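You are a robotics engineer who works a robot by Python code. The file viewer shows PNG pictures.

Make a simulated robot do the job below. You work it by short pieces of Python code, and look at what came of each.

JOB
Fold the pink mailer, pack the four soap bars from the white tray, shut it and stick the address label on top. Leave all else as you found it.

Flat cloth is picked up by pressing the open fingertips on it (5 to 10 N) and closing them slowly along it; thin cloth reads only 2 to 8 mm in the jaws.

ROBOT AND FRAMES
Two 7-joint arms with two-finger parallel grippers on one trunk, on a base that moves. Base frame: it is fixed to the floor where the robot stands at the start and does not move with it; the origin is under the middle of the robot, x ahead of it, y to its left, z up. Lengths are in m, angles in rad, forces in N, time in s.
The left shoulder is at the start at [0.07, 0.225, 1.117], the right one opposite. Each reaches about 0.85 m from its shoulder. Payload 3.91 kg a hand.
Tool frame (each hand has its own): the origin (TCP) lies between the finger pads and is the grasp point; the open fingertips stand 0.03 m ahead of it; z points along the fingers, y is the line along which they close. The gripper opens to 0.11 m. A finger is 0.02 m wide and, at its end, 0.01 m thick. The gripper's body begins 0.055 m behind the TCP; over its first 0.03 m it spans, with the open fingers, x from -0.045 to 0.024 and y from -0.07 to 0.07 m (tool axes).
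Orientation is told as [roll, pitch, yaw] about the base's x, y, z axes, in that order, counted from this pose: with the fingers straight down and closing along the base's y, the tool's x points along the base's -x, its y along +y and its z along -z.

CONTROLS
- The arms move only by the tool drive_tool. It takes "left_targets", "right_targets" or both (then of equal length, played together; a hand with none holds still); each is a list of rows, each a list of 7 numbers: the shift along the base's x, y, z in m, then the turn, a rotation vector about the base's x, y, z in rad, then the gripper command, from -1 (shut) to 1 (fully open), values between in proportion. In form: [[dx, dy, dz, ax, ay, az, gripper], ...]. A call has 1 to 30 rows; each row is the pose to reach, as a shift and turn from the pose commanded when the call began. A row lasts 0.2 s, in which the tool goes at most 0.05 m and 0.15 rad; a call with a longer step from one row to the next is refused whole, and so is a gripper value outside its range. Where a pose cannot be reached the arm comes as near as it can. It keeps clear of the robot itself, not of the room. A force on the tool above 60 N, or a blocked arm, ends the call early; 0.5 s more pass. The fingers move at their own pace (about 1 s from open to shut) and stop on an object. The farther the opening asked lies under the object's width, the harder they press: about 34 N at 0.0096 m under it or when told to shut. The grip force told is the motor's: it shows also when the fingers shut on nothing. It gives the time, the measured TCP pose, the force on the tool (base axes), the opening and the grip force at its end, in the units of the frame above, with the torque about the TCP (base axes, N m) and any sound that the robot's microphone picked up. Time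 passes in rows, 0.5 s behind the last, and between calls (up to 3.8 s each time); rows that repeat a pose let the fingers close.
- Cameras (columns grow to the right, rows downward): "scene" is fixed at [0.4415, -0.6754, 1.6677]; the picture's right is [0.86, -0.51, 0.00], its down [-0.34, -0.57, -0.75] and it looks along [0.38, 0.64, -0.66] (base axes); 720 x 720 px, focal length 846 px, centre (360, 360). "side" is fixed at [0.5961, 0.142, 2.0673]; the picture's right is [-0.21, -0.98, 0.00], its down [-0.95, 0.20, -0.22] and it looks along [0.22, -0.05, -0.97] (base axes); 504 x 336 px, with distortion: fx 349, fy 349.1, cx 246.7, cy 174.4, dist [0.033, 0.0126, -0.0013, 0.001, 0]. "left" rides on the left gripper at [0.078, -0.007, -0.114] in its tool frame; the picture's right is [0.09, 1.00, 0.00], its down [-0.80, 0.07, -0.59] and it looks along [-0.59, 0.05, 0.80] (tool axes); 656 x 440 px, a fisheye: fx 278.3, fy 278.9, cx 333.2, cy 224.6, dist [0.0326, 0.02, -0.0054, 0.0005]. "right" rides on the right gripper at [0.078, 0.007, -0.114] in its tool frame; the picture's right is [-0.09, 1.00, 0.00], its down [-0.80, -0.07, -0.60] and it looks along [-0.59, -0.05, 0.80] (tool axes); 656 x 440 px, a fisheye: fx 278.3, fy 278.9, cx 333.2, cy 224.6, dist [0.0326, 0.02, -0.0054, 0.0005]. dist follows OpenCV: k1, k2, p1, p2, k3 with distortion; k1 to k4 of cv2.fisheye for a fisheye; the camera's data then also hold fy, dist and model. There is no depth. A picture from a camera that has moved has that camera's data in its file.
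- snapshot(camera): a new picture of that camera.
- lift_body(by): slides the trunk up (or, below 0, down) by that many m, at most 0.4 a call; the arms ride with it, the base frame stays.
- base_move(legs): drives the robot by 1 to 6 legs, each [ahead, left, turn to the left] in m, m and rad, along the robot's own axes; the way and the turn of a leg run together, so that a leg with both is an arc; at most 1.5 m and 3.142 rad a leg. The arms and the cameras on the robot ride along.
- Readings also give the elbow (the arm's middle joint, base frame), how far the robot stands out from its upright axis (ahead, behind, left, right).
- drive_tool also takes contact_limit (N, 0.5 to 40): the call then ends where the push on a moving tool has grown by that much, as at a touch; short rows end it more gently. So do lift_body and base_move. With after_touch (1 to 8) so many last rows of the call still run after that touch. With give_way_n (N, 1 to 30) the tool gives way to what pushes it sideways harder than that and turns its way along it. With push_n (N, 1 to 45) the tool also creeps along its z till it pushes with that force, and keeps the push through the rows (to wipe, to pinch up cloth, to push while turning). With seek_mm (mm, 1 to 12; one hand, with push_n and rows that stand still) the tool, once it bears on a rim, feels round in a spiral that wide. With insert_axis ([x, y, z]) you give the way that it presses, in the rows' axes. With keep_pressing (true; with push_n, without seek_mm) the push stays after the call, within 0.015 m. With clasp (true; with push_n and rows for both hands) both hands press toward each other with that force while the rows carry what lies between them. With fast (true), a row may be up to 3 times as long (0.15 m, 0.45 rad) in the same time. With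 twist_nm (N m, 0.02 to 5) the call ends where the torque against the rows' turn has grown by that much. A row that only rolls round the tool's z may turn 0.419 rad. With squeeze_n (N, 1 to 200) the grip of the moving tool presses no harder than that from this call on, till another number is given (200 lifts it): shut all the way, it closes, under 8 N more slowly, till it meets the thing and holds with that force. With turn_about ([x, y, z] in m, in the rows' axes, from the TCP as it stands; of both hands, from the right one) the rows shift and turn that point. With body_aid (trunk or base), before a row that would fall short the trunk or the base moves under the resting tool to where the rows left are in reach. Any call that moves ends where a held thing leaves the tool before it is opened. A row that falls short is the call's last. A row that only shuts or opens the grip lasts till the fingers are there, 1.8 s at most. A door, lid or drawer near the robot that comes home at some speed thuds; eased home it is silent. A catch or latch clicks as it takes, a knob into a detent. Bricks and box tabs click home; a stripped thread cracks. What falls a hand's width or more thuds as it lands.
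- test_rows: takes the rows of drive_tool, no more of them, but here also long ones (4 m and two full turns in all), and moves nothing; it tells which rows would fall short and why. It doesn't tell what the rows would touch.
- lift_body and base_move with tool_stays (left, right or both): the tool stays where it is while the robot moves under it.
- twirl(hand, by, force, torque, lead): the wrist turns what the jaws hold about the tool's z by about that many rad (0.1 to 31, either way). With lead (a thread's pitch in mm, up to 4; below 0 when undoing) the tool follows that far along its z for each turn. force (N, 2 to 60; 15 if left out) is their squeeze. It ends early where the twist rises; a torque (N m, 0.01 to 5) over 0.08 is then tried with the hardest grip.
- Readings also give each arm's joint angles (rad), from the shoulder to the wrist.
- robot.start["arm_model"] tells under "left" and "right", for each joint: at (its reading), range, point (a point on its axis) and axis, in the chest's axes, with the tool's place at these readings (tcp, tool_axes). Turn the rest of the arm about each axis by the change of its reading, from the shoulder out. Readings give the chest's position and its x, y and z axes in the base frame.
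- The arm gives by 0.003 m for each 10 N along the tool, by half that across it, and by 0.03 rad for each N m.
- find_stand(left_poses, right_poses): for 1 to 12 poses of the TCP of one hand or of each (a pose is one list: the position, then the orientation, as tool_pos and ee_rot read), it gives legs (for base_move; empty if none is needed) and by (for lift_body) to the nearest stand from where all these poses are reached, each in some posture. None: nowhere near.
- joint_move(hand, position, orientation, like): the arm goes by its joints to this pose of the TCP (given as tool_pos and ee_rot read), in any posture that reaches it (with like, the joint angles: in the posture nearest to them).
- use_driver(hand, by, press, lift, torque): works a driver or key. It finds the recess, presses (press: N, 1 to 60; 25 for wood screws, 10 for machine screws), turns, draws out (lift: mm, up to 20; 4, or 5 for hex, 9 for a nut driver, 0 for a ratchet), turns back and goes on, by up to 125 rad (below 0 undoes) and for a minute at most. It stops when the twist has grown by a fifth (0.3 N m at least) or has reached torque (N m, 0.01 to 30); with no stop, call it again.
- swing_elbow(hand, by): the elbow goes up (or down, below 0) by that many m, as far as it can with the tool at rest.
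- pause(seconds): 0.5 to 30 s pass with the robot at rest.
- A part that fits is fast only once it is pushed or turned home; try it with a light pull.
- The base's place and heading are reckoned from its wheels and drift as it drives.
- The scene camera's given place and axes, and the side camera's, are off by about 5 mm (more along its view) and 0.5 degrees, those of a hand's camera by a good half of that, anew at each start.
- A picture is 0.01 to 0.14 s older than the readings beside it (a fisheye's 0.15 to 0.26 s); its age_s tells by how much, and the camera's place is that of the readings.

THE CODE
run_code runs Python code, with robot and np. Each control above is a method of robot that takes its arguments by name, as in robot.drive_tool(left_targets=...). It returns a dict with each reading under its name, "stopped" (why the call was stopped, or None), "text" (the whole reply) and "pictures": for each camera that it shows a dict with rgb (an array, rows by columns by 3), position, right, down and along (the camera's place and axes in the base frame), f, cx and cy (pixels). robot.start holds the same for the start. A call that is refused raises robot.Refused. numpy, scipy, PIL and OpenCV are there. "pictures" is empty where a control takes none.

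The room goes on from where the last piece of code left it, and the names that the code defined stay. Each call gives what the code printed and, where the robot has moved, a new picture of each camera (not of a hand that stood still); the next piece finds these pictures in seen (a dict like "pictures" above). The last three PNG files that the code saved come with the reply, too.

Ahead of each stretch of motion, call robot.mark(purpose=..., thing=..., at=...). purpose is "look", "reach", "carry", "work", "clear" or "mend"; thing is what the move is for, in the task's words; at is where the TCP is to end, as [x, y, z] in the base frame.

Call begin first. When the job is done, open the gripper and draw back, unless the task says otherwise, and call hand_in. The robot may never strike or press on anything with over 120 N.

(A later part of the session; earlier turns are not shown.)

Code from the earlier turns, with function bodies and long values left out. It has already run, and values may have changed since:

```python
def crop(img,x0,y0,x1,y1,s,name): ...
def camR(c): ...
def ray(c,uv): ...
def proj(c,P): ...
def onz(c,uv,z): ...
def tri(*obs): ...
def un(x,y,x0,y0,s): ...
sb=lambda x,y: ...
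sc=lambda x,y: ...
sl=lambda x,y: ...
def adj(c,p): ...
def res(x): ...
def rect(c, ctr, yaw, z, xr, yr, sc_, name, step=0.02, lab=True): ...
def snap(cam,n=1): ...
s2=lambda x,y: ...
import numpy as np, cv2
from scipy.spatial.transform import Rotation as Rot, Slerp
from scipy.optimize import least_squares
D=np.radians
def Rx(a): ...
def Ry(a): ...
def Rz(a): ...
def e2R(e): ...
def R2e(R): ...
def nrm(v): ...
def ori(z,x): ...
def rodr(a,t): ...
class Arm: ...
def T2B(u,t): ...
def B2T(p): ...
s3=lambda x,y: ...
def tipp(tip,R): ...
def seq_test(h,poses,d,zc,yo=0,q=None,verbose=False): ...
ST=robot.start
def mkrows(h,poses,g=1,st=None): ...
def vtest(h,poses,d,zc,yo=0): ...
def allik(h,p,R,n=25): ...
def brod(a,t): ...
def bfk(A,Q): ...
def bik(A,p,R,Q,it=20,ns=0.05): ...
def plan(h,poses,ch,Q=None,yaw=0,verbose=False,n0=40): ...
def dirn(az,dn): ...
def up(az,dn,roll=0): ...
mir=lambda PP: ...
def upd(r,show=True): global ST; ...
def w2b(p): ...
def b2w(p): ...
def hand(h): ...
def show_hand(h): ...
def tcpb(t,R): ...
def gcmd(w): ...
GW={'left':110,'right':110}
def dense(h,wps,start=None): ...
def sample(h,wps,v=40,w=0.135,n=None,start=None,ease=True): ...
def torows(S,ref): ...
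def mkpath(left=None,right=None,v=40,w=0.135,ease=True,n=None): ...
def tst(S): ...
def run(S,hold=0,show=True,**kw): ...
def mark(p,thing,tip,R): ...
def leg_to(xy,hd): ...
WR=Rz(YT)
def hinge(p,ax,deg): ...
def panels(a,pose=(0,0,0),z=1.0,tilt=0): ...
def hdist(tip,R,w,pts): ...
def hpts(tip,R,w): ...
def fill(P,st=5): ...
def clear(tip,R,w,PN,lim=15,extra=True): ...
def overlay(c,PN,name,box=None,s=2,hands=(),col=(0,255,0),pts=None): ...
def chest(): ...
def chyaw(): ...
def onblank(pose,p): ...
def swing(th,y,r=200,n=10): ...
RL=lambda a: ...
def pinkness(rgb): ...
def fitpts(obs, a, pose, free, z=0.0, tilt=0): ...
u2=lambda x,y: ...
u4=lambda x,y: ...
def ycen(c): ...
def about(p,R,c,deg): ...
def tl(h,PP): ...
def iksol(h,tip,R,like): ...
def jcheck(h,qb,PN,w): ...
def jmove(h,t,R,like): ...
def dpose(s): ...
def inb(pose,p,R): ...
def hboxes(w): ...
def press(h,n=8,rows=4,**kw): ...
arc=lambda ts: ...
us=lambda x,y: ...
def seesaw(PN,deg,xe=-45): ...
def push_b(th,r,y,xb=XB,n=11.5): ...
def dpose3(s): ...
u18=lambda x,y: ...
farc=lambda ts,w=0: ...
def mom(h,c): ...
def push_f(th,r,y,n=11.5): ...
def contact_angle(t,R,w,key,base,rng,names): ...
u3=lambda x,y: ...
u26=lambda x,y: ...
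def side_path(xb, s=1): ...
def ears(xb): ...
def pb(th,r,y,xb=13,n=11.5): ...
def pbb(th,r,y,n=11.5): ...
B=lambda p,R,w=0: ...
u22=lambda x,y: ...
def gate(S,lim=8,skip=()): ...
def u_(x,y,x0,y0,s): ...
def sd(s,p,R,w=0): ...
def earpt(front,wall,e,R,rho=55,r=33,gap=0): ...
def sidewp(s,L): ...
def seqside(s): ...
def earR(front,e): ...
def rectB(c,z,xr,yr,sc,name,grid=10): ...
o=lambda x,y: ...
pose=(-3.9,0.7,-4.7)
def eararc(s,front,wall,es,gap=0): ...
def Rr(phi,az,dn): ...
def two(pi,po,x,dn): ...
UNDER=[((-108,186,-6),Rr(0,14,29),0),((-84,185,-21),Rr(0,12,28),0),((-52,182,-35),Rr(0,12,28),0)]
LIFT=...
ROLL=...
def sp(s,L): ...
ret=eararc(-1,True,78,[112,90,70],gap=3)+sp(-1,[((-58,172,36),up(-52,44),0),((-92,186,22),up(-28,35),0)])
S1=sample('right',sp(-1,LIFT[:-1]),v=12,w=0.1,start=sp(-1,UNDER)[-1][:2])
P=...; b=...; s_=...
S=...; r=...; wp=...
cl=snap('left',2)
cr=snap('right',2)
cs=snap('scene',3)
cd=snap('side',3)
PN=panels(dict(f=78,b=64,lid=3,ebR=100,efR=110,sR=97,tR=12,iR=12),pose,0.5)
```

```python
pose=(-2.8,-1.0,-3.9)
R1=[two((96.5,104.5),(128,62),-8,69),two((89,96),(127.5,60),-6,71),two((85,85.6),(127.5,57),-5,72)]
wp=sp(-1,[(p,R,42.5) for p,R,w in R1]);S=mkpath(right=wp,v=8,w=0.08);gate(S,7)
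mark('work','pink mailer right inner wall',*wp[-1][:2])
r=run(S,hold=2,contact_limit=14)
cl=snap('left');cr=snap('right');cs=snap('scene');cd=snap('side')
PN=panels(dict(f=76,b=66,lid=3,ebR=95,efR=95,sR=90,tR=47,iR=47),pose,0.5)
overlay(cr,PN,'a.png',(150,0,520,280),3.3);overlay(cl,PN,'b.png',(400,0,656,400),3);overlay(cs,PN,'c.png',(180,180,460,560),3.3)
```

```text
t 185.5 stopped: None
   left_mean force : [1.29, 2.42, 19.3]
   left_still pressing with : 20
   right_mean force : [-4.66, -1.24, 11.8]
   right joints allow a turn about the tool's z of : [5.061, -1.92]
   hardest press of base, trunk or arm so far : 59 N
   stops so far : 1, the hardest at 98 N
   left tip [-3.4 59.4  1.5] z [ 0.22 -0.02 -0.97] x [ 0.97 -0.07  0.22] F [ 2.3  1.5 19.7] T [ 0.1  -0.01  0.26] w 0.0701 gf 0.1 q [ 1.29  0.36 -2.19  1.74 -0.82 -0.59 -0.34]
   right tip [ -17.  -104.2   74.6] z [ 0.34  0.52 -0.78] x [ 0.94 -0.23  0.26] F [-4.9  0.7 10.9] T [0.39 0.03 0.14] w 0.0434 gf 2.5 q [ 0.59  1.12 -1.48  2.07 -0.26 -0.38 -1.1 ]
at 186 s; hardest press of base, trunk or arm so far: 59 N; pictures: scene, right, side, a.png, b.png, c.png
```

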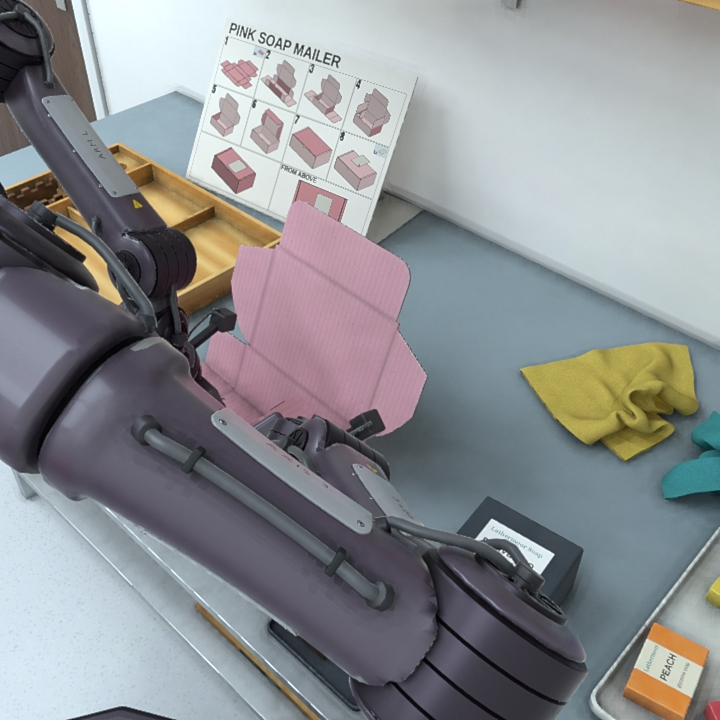

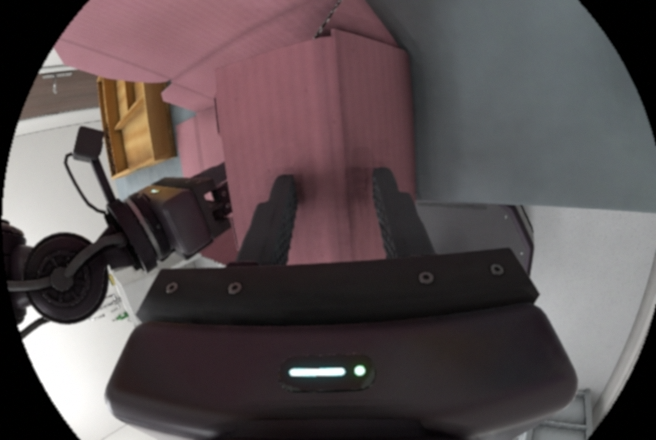

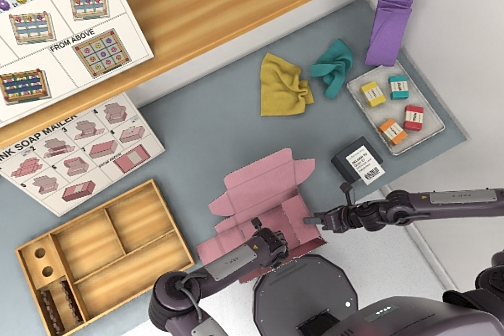

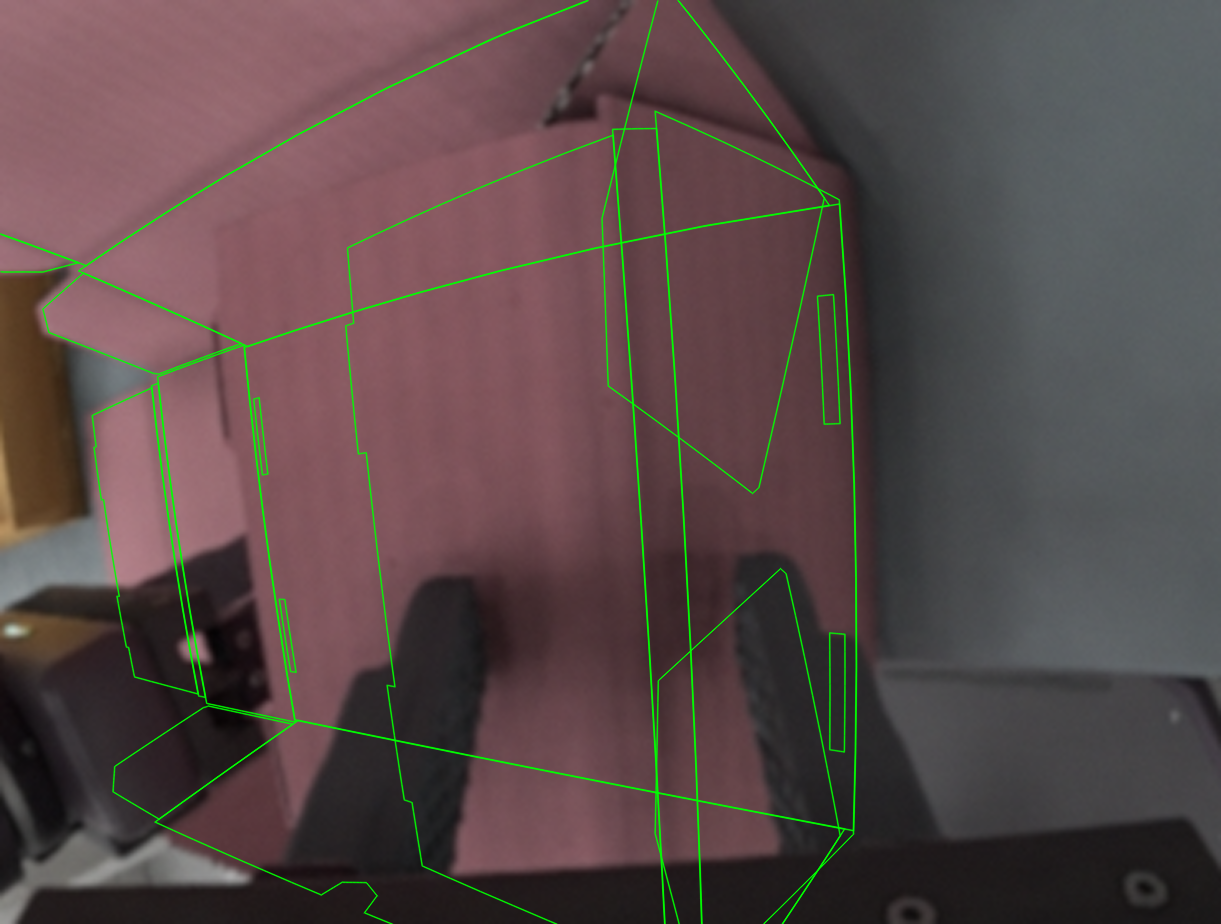

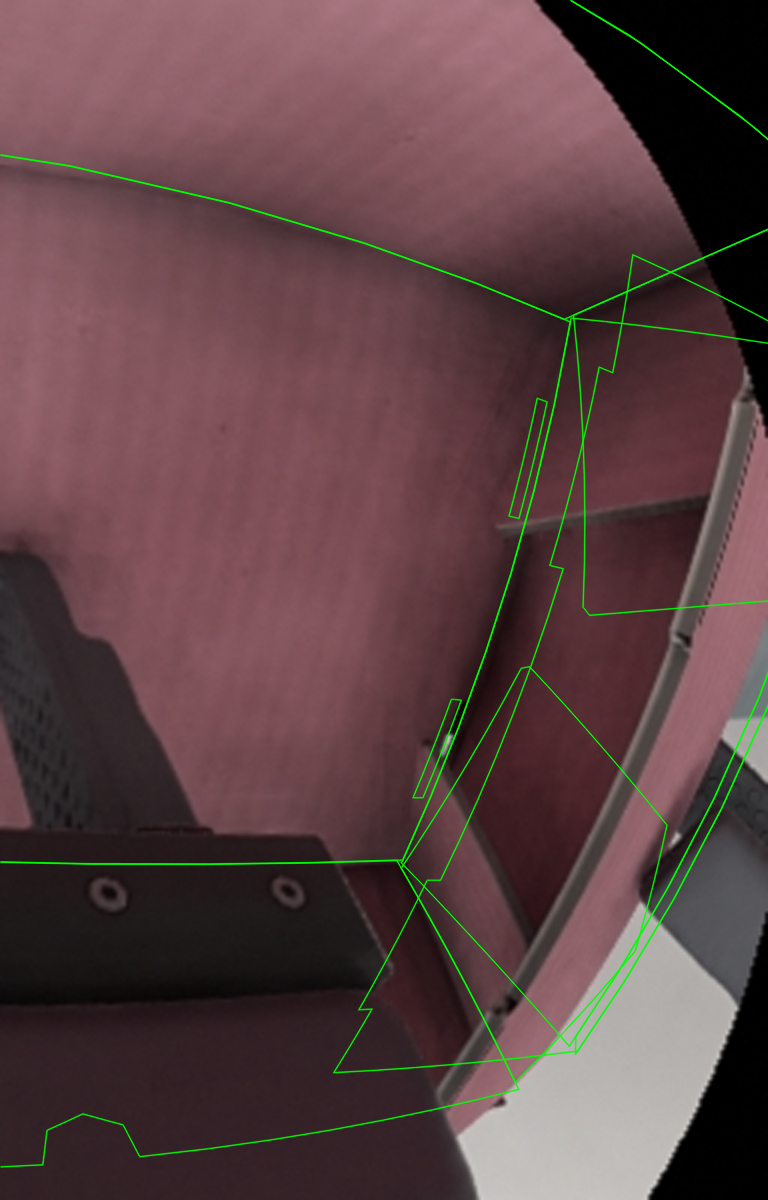

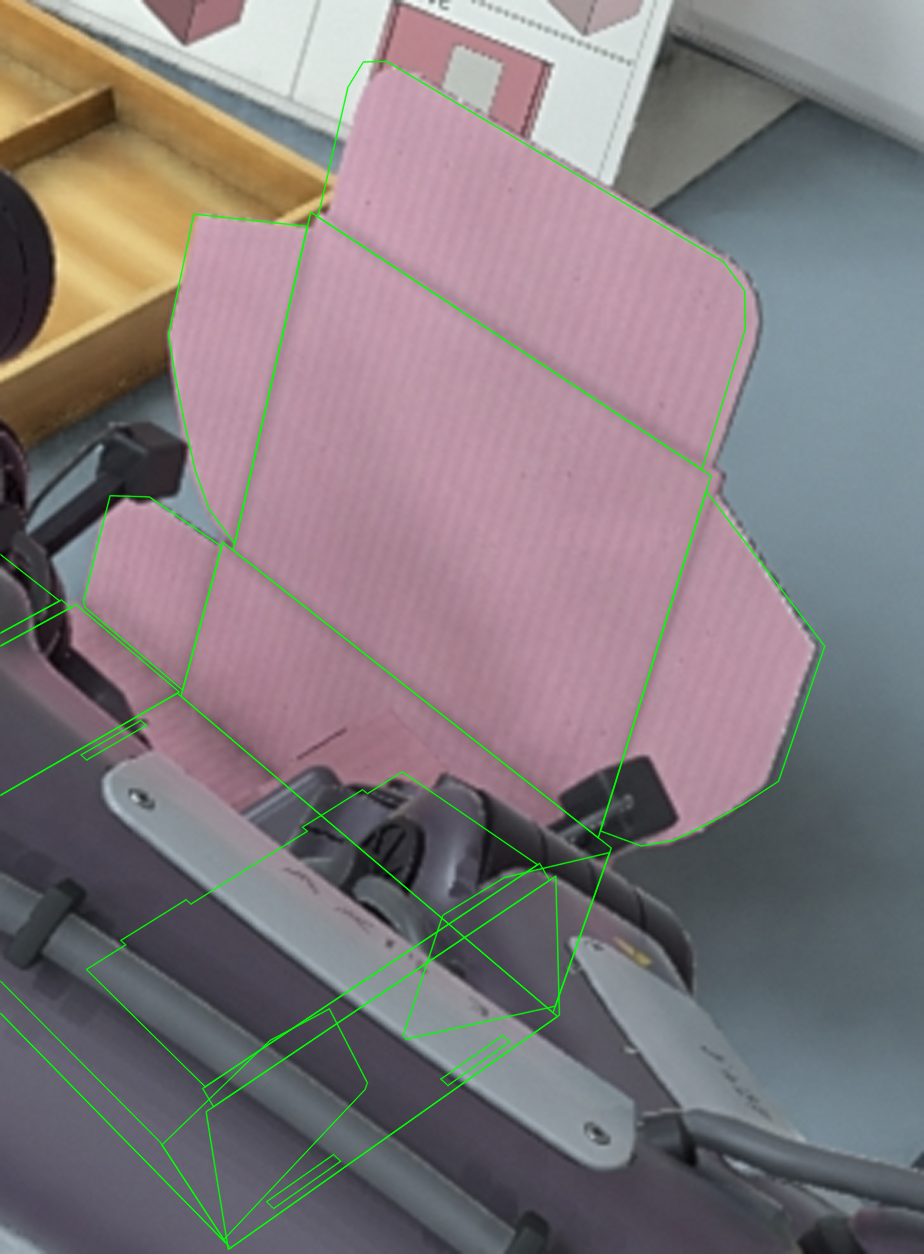

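```python
def bw(p,ps=None): return w2b(onblank(ps or pose,np.array(p,float)))
def camadj(c,x):
    c=dict(c);Rm=np.c_[c['right'],c['down'],c['along']];Q=Rm@Rot.from_rotvec(x[:3]).as_matrix()
    c['position']=np.array(c['position'])+Rm@np.array(x[3:6]);c['right'],c['down'],c['along']=Q.T;return c
ob=lambda x,y:u_(x,y,0,40,4);oc=lambda x,y:u_(x,y,330,90,4)
PT=[((56,116.5),ob(988,157)),((56,111.5),ob(1018,157)),((24,111.5),ob(1013,379)),((24,116.5),ob(983,380)),((70.5,276.5),ob(198,167)),((-70.5,276.5),ob(328,857)),((77,196),ob(513,55)),
((56,-114),oc(1019,183)),((24,-114),oc(980,346)),((-24,-114),oc(899,586)),((-56,-114),oc(845,718)),((-70.5,-276.5),oc(1197,752)),((-77,-196),oc(1030,790)),((76,-119),oc(1061,82)),((-76,-119),oc(832,801))]
f=lambda x:np.concatenate([proj(camadj(cl,x),bw((*p,1.0)))[0]-uv for p,uv in PT])
sL=least_squares(f,np.zeros(6),x_scale=[.01]*3+[.003]*3);print(np.degrees(sL.x[:3]).round(2),(sL.x[3:]*1000).round(1),sL.fun.round(1))
XL=sL.x
cl2=camadj(cl,XL)
im=cl['rgb'].astype(float);im=np.clip((im/255)**0.6*300-30,0,255).astype(np.uint8)
crop(im,490,70,656,400,4,'a.png')
overlay(cl2,panels(dict(f=74,b=66,lid=3,ebR=115,efR=120,sR=97,tR=35,iR=35),pose,0.0),'b.png',None,2)
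```

```text
[-0.62 -0.41  0.03] [-1.9 -4.5 -0.2] [-0.5 -0.2  0.8 -0.3  0.4  1.  -0.5  0.6 -0.4 -0.2 -0.7 -0.6  0.4  0.4  0.6 -0.4 -0.3  0.6  0.7 -1.2  0.2  0.3  0.3  1.3  0.7 -0.3 -0.5 -0.1 -1.4 -1. ]
at 186 s; hardest press of base, trunk or arm so far: 59 N; pictures: a.png, b.png
```

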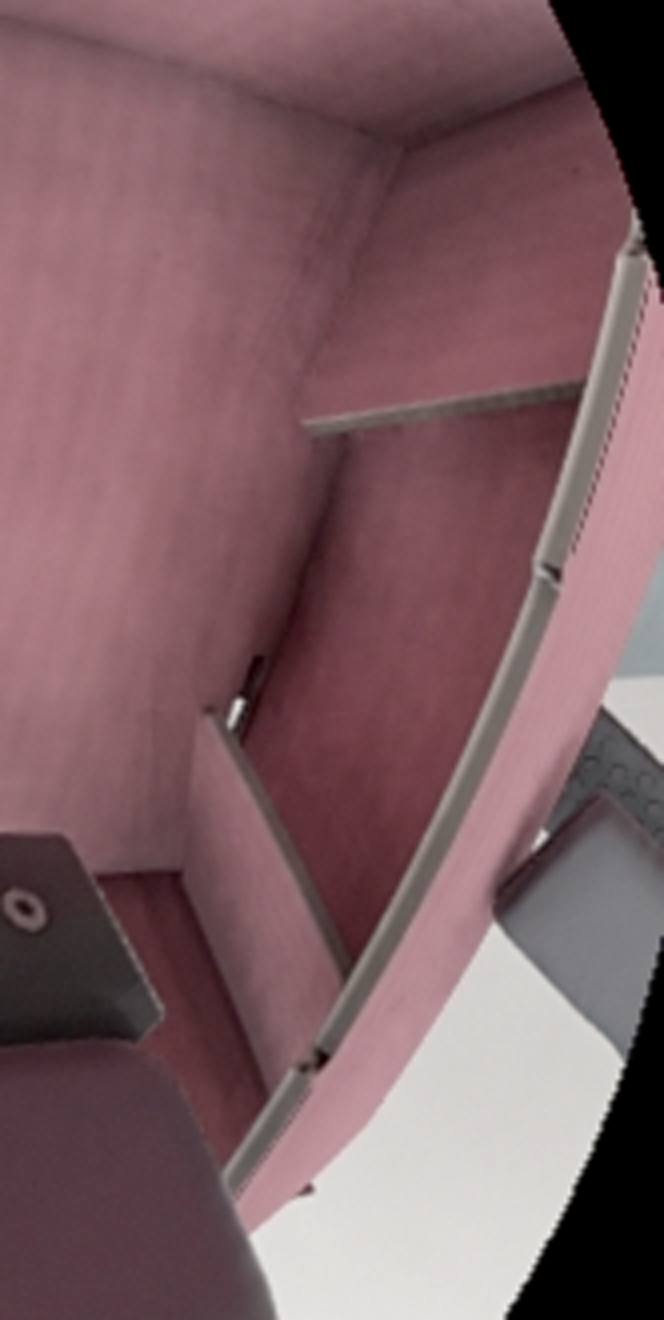

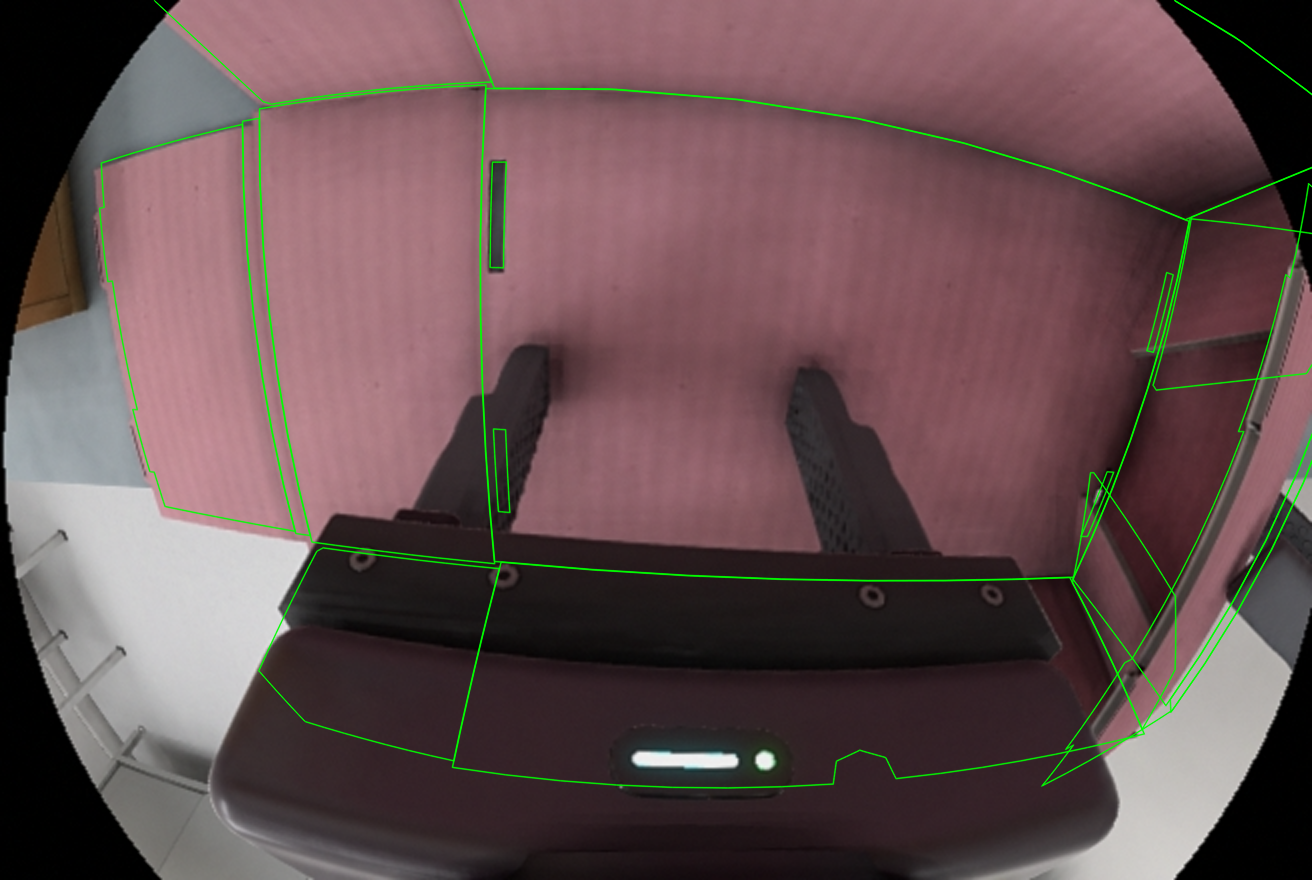

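```python
oa=lambda x,y:u_(x,y,490,70,4)
obs=[(cl2,'ebR',2,oa(308,429)),(cl2,'ebR',(2,3),oa(578,389)),(cl2,'efR',2,oa(210,712)),(cl2,'efR',(2,3),oa(347,975)),(cl2,'front',8,oa(310,1192)),
(cl2,'iR',8,oa(632,250)),(cl2,'iR',7,oa(548,570)),(cl2,'iR',4,oa(308,1064)),(cl2,'ebR',(0,5),oa(578,80))]
A,_,_,_=fitpts(obs,dict(f=74,b=66,lid=3,ebR=125,efR=125,sR=97,tR=35,iR=35),pose,['f','b','ebR','efR','sR','iR'],z=0.0)
PN=panels(A,pose,0.0)
toB=lambda P:(np.array(P)-[pose[0],pose[1],0])@Rz(D(pose[2]))
for k in('ebR','efR','sR','tR','iR'): print(k,toB(PN[k]).round().astype(int).tolist())
t,R=hand('right');print([toB(t+R[:,1]*s*26.7).round(1) for s in(1,-1)])
overlay(cl2,PN,'a.png',(490,70,656,400),4);overlay(cr,PN,'b.png',(150,0,520,280),3.3,hands=['right'])
```

```text
{'f': 69.0, 'b': 64.9, 'ebR': 126.5, 'efR': 125.0, 'sR': 97.1, 'iR': 33.3} res [-0.5  2.5  1.4 -0.5 -2.3 -0.4 -1.1  2.3  0.3  6.2 -3.   5.6 -1.4 -1.6 -1.2]
ebR [[77, -117, 3], [25, -75, 27], [25, -74, 30], [47, -74, 77], [69, -88, 79], [107, -117, 65]]
efR [[-77, -118, 3], [-22, -76, 24], [-22, -75, 26], [-40, -75, 75], [-63, -89, 80], [-102, -118, 68]]
sR [[-77, -120, 0], [-77, -111, 75], [77, -111, 75], [77, -120, 0]]
tR [[-74, -111, 75], [-74, -106, 81], [74, -106, 81], [74, -111, 75]]
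iR [[-73, -106, 81], [-70, -35, 99], [-54, -35, 99], [-54, -32, 100], [-26, -32, 100], [-26, -35, 99], [26, -35, 99], [26, -32, 100], [54, -32, 100], [54, -35, 99], [70, -35, 99], [73, -106, 81]]
[array([  -6.9, -125.8,   59.4]), array([ -7.5, -81.9,  89.8])]
at 186 s; hardest press of base, trunk or arm so far: 59 N; pictures: a.png, b.png
```

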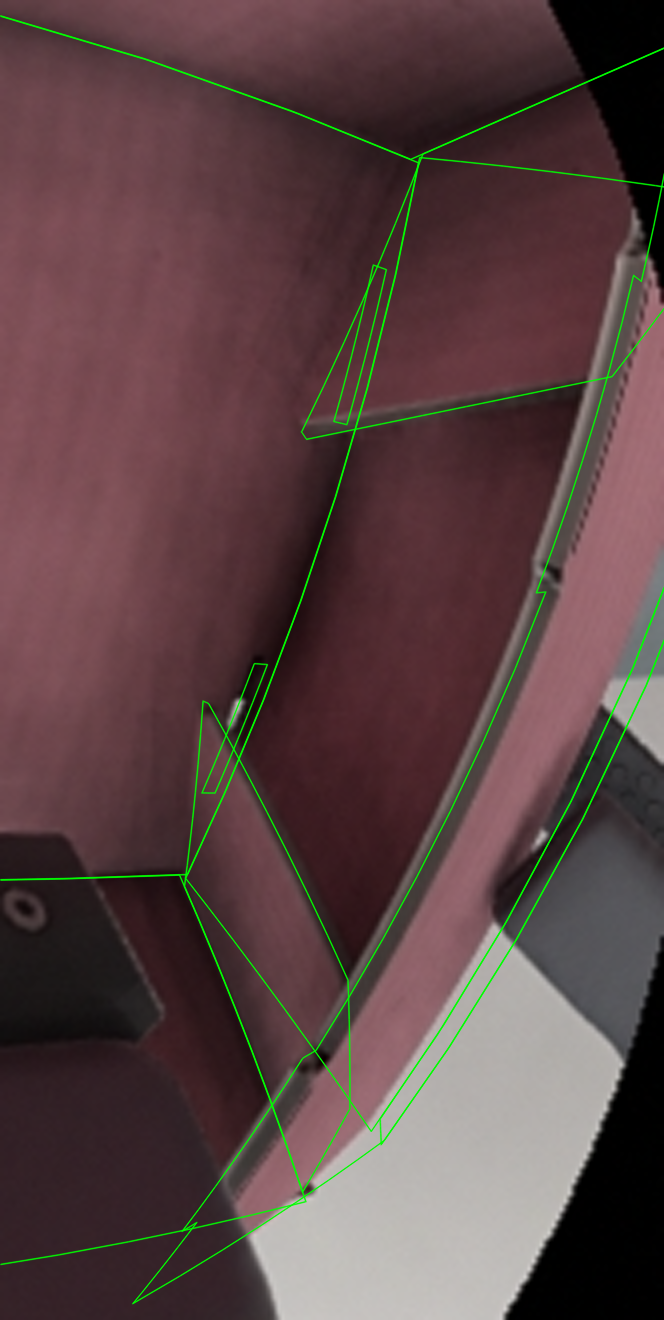

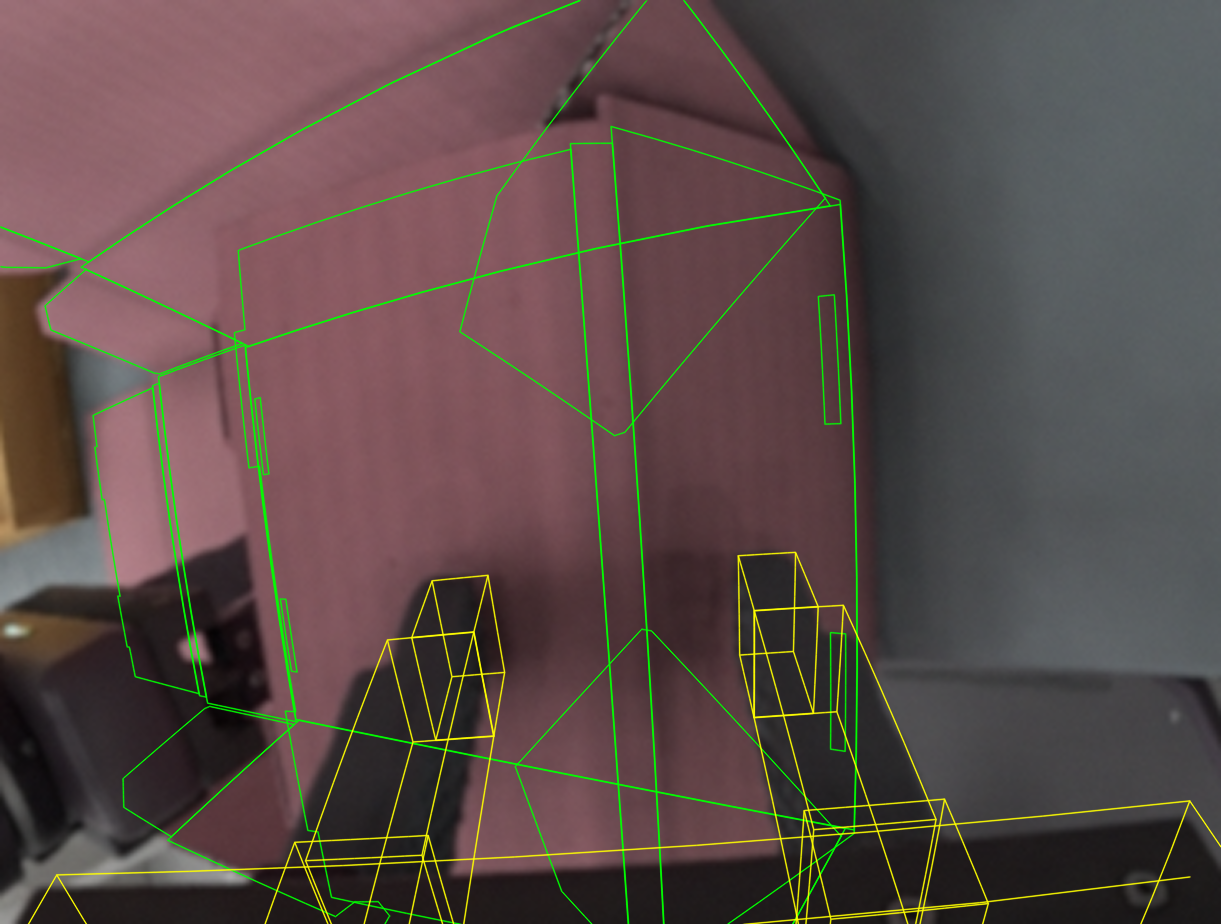

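```python
CMD={'right':S['right'][-1][:2],'left':None}
def cur(h): return CMD[h] if CMD.get(h) is not None else hand(h)
def mkpath(left=None,right=None,v=40,w=0.135,ease=True,n=None):
    W={h:x for h,x in(('left',left),('right',right)) if x}
    n=max(len(sample(h,x,v,w,n=n,ease=ease,start=cur(h))) for h,x in W.items())
    return {h:sample(h,x,v,w,n=n,ease=ease,start=cur(h)) for h,x in W.items()}
def estcmd(h):
    t,R=hand(h);F=WR.T@np.array(ST.get(h+'_mean force',ST[h+'_ft_force']));T=WR.T@np.array(ST[h+'_ft_torque']);z=R[:,2]
    R2=Rot.from_rotvec(-0.03*T).as_matrix()@R;c=t-30*z-0.15*F-0.15*z*(F@z);return c+30*R2[:,2],R2
def run(S,hold=0,show=True,**kw):
    S={h:list(s)+[s[-1]]*hold for h,s in S.items()}
    n=len(next(iter(S.values())));k=int(np.ceil(n/30));m=int(np.ceil(n/k))
    for i in range(0,n,m):
        r=robot.drive_tool(**{h+'_targets':torows(S[h][i:i+m],cur(h)) for h in S},**kw)
        for h in('left','right'): ST.pop(h+'_mean force',None)
        upd(r,show);odd=bool(r['stopped']) or any('short' in k_ for k_ in r)
        for h in S:
            e=S[h][i:i+m][-1];GW[h]=e[2];CMD[h]=e[:2]
            if odd or any(k_ in kw for k_ in('push_n','give_way_n','turn_about')): CMD[h]=estcmd(h)
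        if odd: break
    return r
def press(h,n=8,rows=4,**kw):
    t,R=cur(h);return run({h:[(t,R,GW[h])]*rows},push_n=n,keep_pressing=True,**kw)
def tst(S):
    for h in S:
        s=S[h]; k=int(np.ceil(len(s)/30)); s=s[::-1][::k][::-1]
        print(h,len(S[h]),'rows /',k,':',robot.test_rows(**{h+'_targets':torows(s,cur(h))})['text'])
print('est',estcmd('right')[0].round(1),'cmd',CMD['right'][0].round(1),'meas',hand('right')[0].round(1))
CMD['left']=estcmd('left')
wp=sp(-1,[two((95,90.5),(129,58.5),-7,72)]);print(wp[0][2]);S=mkpath(right=wp,v=3,w=0.04)
mark('mend','pink mailer right side wall',*wp[-1][:2])
r=run(S,hold=3)
cl=snap('left');cr=snap('right');cl2=camadj(cl,XL)
PN=panels(dict(f=76,b=69,lid=3,ebR=100,efR=100,sR=90,tR=35,iR=35),pose,0.)
overlay(cr,PN,'a.png',(150,0,520,280),3.3);overlay(cl2,PN,'b.png',(490,70,656,400),4)
```

```text
est [ -15.7 -103.7   71.4] cmd [ -15.  -106.7   71.3] meas [ -17.  -104.2   74.6]
36.69047011971501
t 187.4 stopped: None
   left_mean force : [0.69, 1.96, 19.42]
   left_still pressing with : 20
   right_mean force : [-0.81, 0.6, 6.84]
   right joints allow a turn about the tool's z of : [4.887, -1.92]
   hardest press of base, trunk or arm so far : 59 N
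   stops so far : 1, the hardest at 98 N
   left tip [-3.4 59.3  1.5] z [ 0.22 -0.02 -0.97] x [ 0.97 -0.07  0.22] F [ 0.2  1.7 20.1] T [ 0.16 -0.01  0.29] w 0.0701 gf 0.1 q [ 1.29  0.36 -2.19  1.74 -0.82 -0.59 -0.33]
   right tip [ -17.4 -109.8   76.5] z [ 0.35  0.63 -0.69] x [ 0.93 -0.27  0.23] F [ 0.4 -0.2  6.9] T [0.27 0.02 0.03] w 0.0375 gf 2.5 q [ 0.54  1.17 -1.49  2.03 -0.14 -0.17 -1.13]
at 187 s; hardest press of base, trunk or arm so far: 59 N; pictures: scene, right, side, a.png, b.png
```

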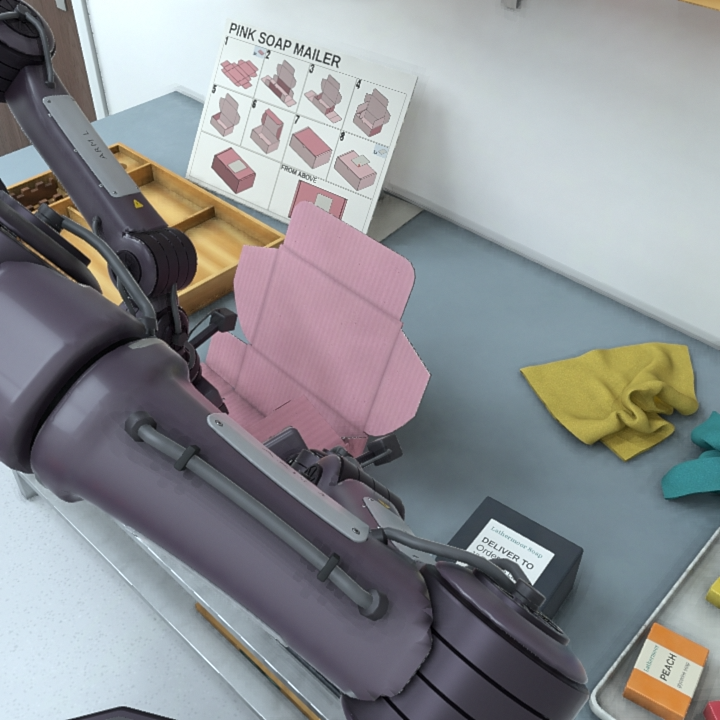

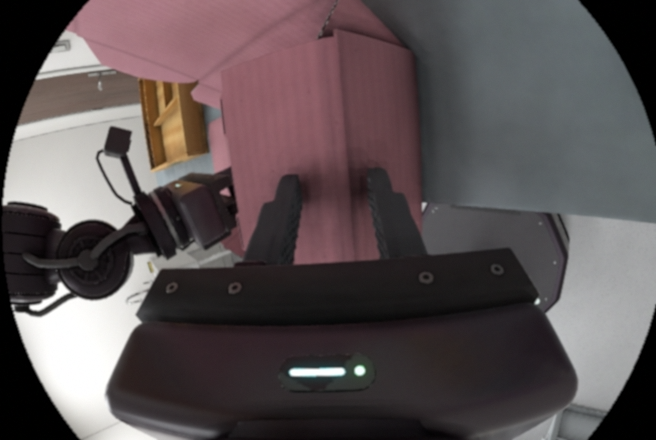

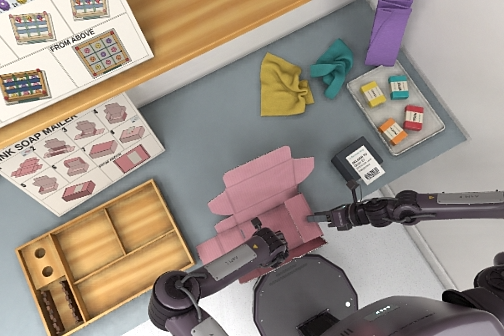

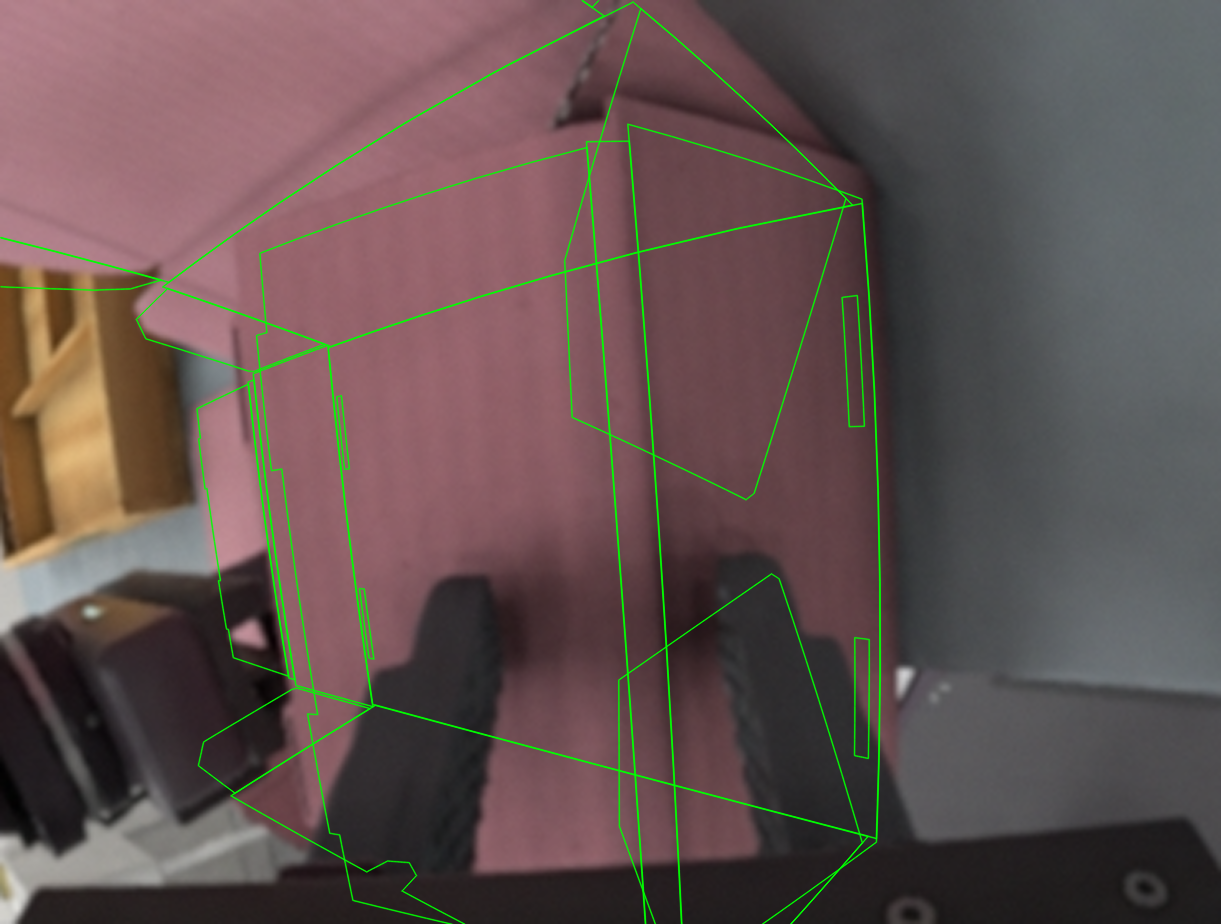

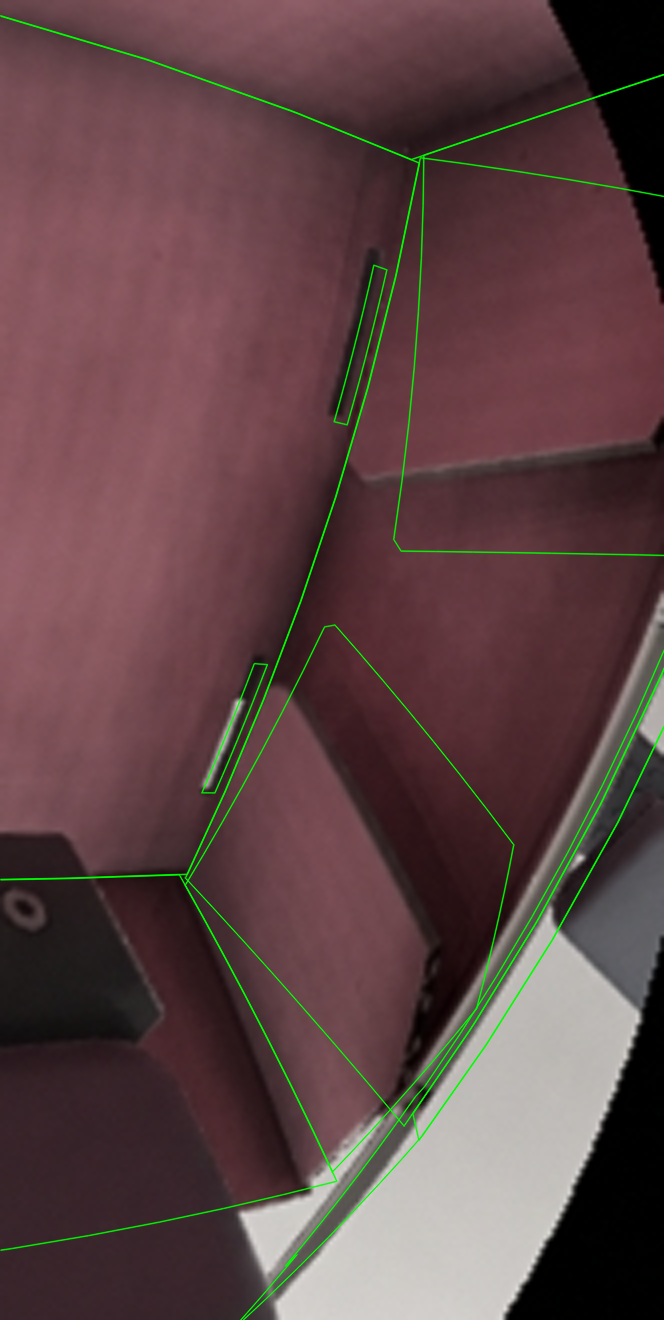

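```python
PN=panels(dict(f=69,b=63.5,lid=3,ebR=115,efR=115,sR=90,tR=35,iR=35),pose,0.)
RF=up(0,52)
wpF=[B((-12,58,35),up(0,72),50),B((-55,48,88),up(0,62),20),B((-112,28,90),up(0,54),0),B((-124,16,60),RF,0),B((-106,14,52),RF,0),B((-86,14,56),RF,0)]
RB=up(-92,20)
wpB=[B((-112,22,62),RF,0),B((-105,90,130),up(-25,42),0),B((20,190,255),up(-70,25),0),B((170,170,262),RB,0),B((212,110,232),RB,0),B((205,62,218),RB,0),B((150,62,238),RB,0),B((100,62,246),RB,0),B((64,62,243),RB,0)]
print(plan('left',[(str(i),*w[:2]) for i,w in enumerate(wpF+wpB)],chest(),np.array(ST['left_joint angles']),chyaw(),True)[:2])
S=mkpath(left=wpF,v=28,w=0.12);tst(S)
tr,Rr_=hand('right');HR=hpts(tr,Rr_,37)
for t,R,w in S['left']: print(t.round(),clear(t,R,w,PN,18),'R hand',round(min(hdist(t,R,w,HR))))
print()
for t,R,w in sample('left',wpB,v=40,start=wpF[-1][:2]): print(t.round(),clear(t,R,0,PN,25))
```

```text
0 0 [ 1.24  0.45 -2.07  1.87 -0.92 -0.77 -0.32] elbow [-0.05  0.33  0.45]
1 0 [ 1.06  0.47 -1.88  2.1  -1.31 -1.15 -0.02] elbow [-0.07  0.33  0.41]
2 0 [ 0.68  0.52 -1.78  2.15 -1.09 -1.63 -0.35] elbow [-0.14  0.35  0.34]
3 0 [ 0.78  0.38 -1.99  2.04 -1.03 -1.64 -0.21] elbow [-0.11  0.31  0.34]
4 0 [ 0.85  0.35 -2.03  2.   -0.99 -1.56 -0.2 ] elbow [-0.1   0.3   0.35]
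5 0 [ 0.9   0.36 -2.02  1.99 -0.96 -1.51 -0.23] elbow [-0.09  0.3   0.36]
6 0 [ 0.84  0.4  -2.02  2.05 -0.95 -1.59 -0.25] elbow [-0.1   0.31  0.36]
7 11 [ 1.3   0.23 -2.55  2.34 -1.45 -1.73  0.47] elbow [-0.03  0.27  0.46]
8 235 [ 1.72  0.43 -2.55  2.49 -1.45 -1.92  0.14] elbow [-0.03  0.33  0.58]
9 346 [ 1.83  0.19 -2.55  2.41 -1.45 -1.86  0.26] elbow [-0.02  0.26  0.61]
10 344 [ 1.86 -0.1  -2.55  2.19 -1.45 -1.69  0.56] elbow [-0.02  0.17  0.62]
11 335 [ 1.86 -0.2  -2.55  2.18 -1.45 -1.67  0.59] elbow [-0.02  0.14  0.62]
12 311 [ 2.01 -0.29 -2.55  2.36 -1.45 -1.61  0.66] elbow [-0.04  0.12  0.66]
13 277 [ 2.1  -0.38 -2.55  2.49 -1.45 -1.71  0.77] elbow [-0.06  0.09  0.67]
14 245 [ 2.09 -0.38 -2.55  2.49 -1.45 -1.75  0.76] elbow [-0.06  0.09  0.67]
([('7', 11), ('8', 235), ('9', 346), ('10', 344), ('11', 335), ('12', 311), ('13', 277), ('14', 245)], np.float64(0.02))
left 11 rows / 1 : left hand would fall short: row 7, 8, 9, 10 (row 7: the arm would meet the robot's body; short by 0.016 m and 0.035 rad; another posture of the arm reaches the last pose; with body_aid the robot looks for a place from which the rows are in reach)
[-4. 59.  9.] {'floor:fing': 6, 'table': 6} R hand 90
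[-10.  58.  33.] {} R hand 93
[-21.  56.  56.] {} R hand 101
[-35.  54.  77.] {} R hand 111
[-56.  50.  88.] {} R hand 113
[-79.  45.  89.] {} R hand 115
[-103.   39.   90.] {'front:fing': 16} R hand 122
[-120.   30.   80.] {'front:fing': 18} R hand 129
[-124.   23.   58.] {'front:fing': 13} R hand 131
[-100.   19.   52.] {'front:fing': -5} R hand 114
[-88.  19.  56.] {'front:fing': -3} R hand 106

[-106.   24.   59.] {'front:fing': -3}
[-112.   42.   73.] {'front:fing': 8}
[-110.   61.   92.] {'front:fing': 20}
[-105.   81.  113.] {}
[-100.   99.  134.] {}
[-90. 117. 156.] {}
[-74. 137. 181.] {}
[-53. 155. 206.] {}
[-29. 171. 228.] {}
[ -2. 182. 245.] {}
[ 25. 187. 254.] {}
[ 60. 185. 258.] {}
[ 96. 180. 260.] {}
[133. 173. 261.] {}
[167. 162. 262.] {}
[197. 140. 255.] {}
[214. 110. 239.] {'flap:fing': 19}
[214.  74. 225.] {'flap:fing': 12}
[197.  47. 221.] {'lid:fing': 19, 'flap:fing': -3, 'flap:BODY': 17}
[161.  50. 235.] {'lid:fing': 22, 'flap:fing': 6, 'flap:BODY': 25}
[123.  53. 244.] {}
[ 85.  55. 245.] {}
[ 65.  57. 243.] {}
at 187 s; hardest press of base, trunk or arm so far: 59 N; pictures: scene, side
```

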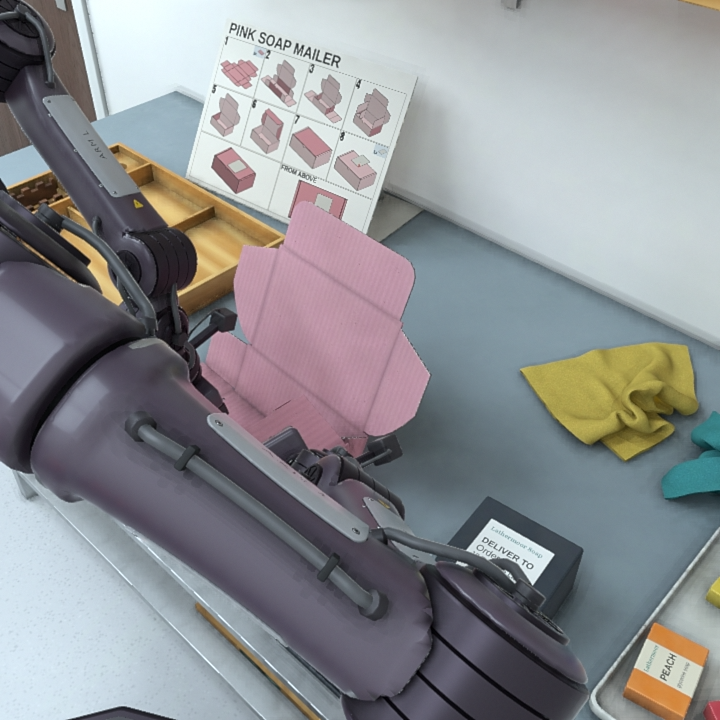

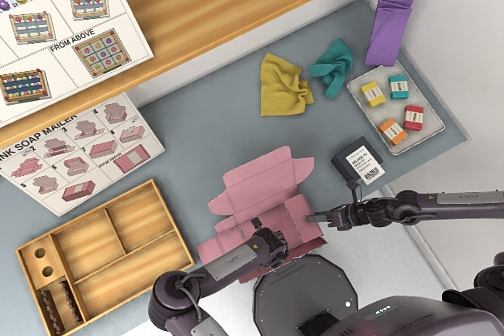

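```python
RF=up(-58,48)
wpF=[B((-12,60,35),up(-14,72),50),B((-55,50,90),up(-40,58),20),B((-112,28,92),up(-54,50),0),B((-126,14,62),RF,0),B((-110,12,52),RF,0),B((-89,12,56),RF,0)]
RB=up(-95,22)
wpB=[B((-112,30,64),RF,0),B((-85,90,140),up(-68,38),0),B((30,150,262),up(-85,25),0),B((165,150,275),RB,0),B((214,112,240),RB,0),B((205,66,218),RB,0),B((150,66,238),RB,0),B((100,66,246),RB,0),B((64,66,243),RB,0)]
print(plan('left',[(str(i),*w[:2]) for i,w in enumerate(wpF+wpB)],chest(),np.array(ST['left_joint angles']),chyaw(),True)[:2])
S=mkpath(left=wpF,v=28,w=0.12);tst(S)
for t,R,w in S['left']: print(t.round(),clear(t,R,w,PN,18),'R hand',round(min(hdist(t,R,w,HR))))
print()
for t,R,w in sample('left',wpB,v=40,start=wpF[-1][:2]): print(t.round(),clear(t,R,0,PN,25))
tst(mkpath(left=wpF+wpB))
```

```text
0 0 [ 1.2   0.56 -2.03  1.91 -0.79 -0.75 -0.73] elbow [-0.06  0.36  0.45]
1 0 [ 1.05  0.96 -2.04  2.23 -0.17 -0.79 -1.8 ] elbow [-0.15  0.45  0.45]
2 0 [ 0.78  1.08 -2.    2.27  0.16 -0.59 -2.39] elbow [-0.2   0.47  0.43]
3 0 [ 0.65  1.02 -1.96  2.17  0.21 -0.49 -2.5 ] elbow [-0.21  0.46  0.41]
4 0 [ 0.63  1.   -1.89  2.11  0.15 -0.47 -2.47] elbow [-0.2   0.46  0.4 ]
5 0 [ 0.64  1.   -1.82  2.1   0.07 -0.46 -2.41] elbow [-0.2   0.45  0.4 ]
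6 0 [ 0.58  1.09 -1.82  2.16  0.11 -0.44 -2.49] elbow [-0.22  0.47  0.42]
7 0 [ 0.63  1.43 -1.62  2.24 -0.13  0.04 -2.49] elbow [-0.27  0.51  0.5 ]
8 0 [ 0.92  1.37 -1.31  1.89 -0.62  0.74 -2.46] elbow [-0.24  0.5   0.51]
9 0 [ 1.42  0.83 -1.76  1.15 -0.78  1.17 -2.63] elbow [-0.09  0.42  0.51]
10 0 [ 1.39  0.59 -1.9   0.89 -0.46  1.26 -2.41] elbow [-0.05  0.36  0.5 ]
11 0 [ 1.34  0.57 -1.91  0.97 -0.32  1.15 -2.3 ] elbow [-0.05  0.36  0.48]
12 0 [ 1.39  0.78 -1.91  1.33 -0.32  1.   -2.29] elbow [-0.08  0.41  0.5 ]
13 0 [ 1.39  0.93 -1.88  1.57 -0.36  0.89 -2.32] elbow [-0.11  0.44  0.51]
14 0 [ 1.36  1.02 -1.87  1.7  -0.38  0.83 -2.35] elbow [-0.14  0.46  0.51]
([], np.float64(0.24))
left 13 rows / 1 : every row is in reach
[-4. 59.  6.] {'floor:fing': 3, 'sL:fing': 17, 'table': 3} R hand 92
[-8. 60. 25.] {} R hand 94
[-13.  60.  41.] {} R hand 103
[-19.  59.  57.] {} R hand 115
[-29.  57.  72.] {} R hand 118
[-40.  55.  84.] {} R hand 120
[-53.  53.  90.] {} R hand 124
[-74.  48.  91.] {} R hand 130
[-100.   40.   92.] {'front:fing': 16} R hand 138
[-120.   30.   85.] {'front:fing': 15} R hand 141
[-127.   21.   61.] {'front:fing': 11} R hand 141
[-104.   18.   52.] {'front:fing': -5} R hand 126
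[-91.  17.  56.] {'front:fing': -4} R hand 119

[-106.   28.   60.] {'front:fing': -5}
[-108.   56.   81.] {'front:fing': 4}
[-96.  77. 111.] {}
[-81.  95. 141.] {}
[-63. 110. 171.] {}
[-42. 124. 200.] {}
[-18. 135. 228.] {}
[ 11. 144. 251.] {}
[ 46. 147. 264.] {}
[ 83. 145. 269.] {}
[120. 143. 273.] {}
[157. 140. 275.] {}
[192. 129. 268.] {}
[215. 107. 248.] {'flap:fing': 17}
[216.  74. 229.] {'flap:fing': 12}
[196.  51. 221.] {'lid:fing': 18, 'flap:fing': -2, 'flap:BODY': 21}
[161.  54. 235.] {'lid:fing': 22, 'flap:fing': 7}
[123.  57. 244.] {}
[ 85.  59. 245.] {}
[ 66.  60. 243.] {}
left 30 rows / 1 : every row is in reach
at 187 s; hardest press of base, trunk or arm so far: 59 N; pictures: scene, side
```

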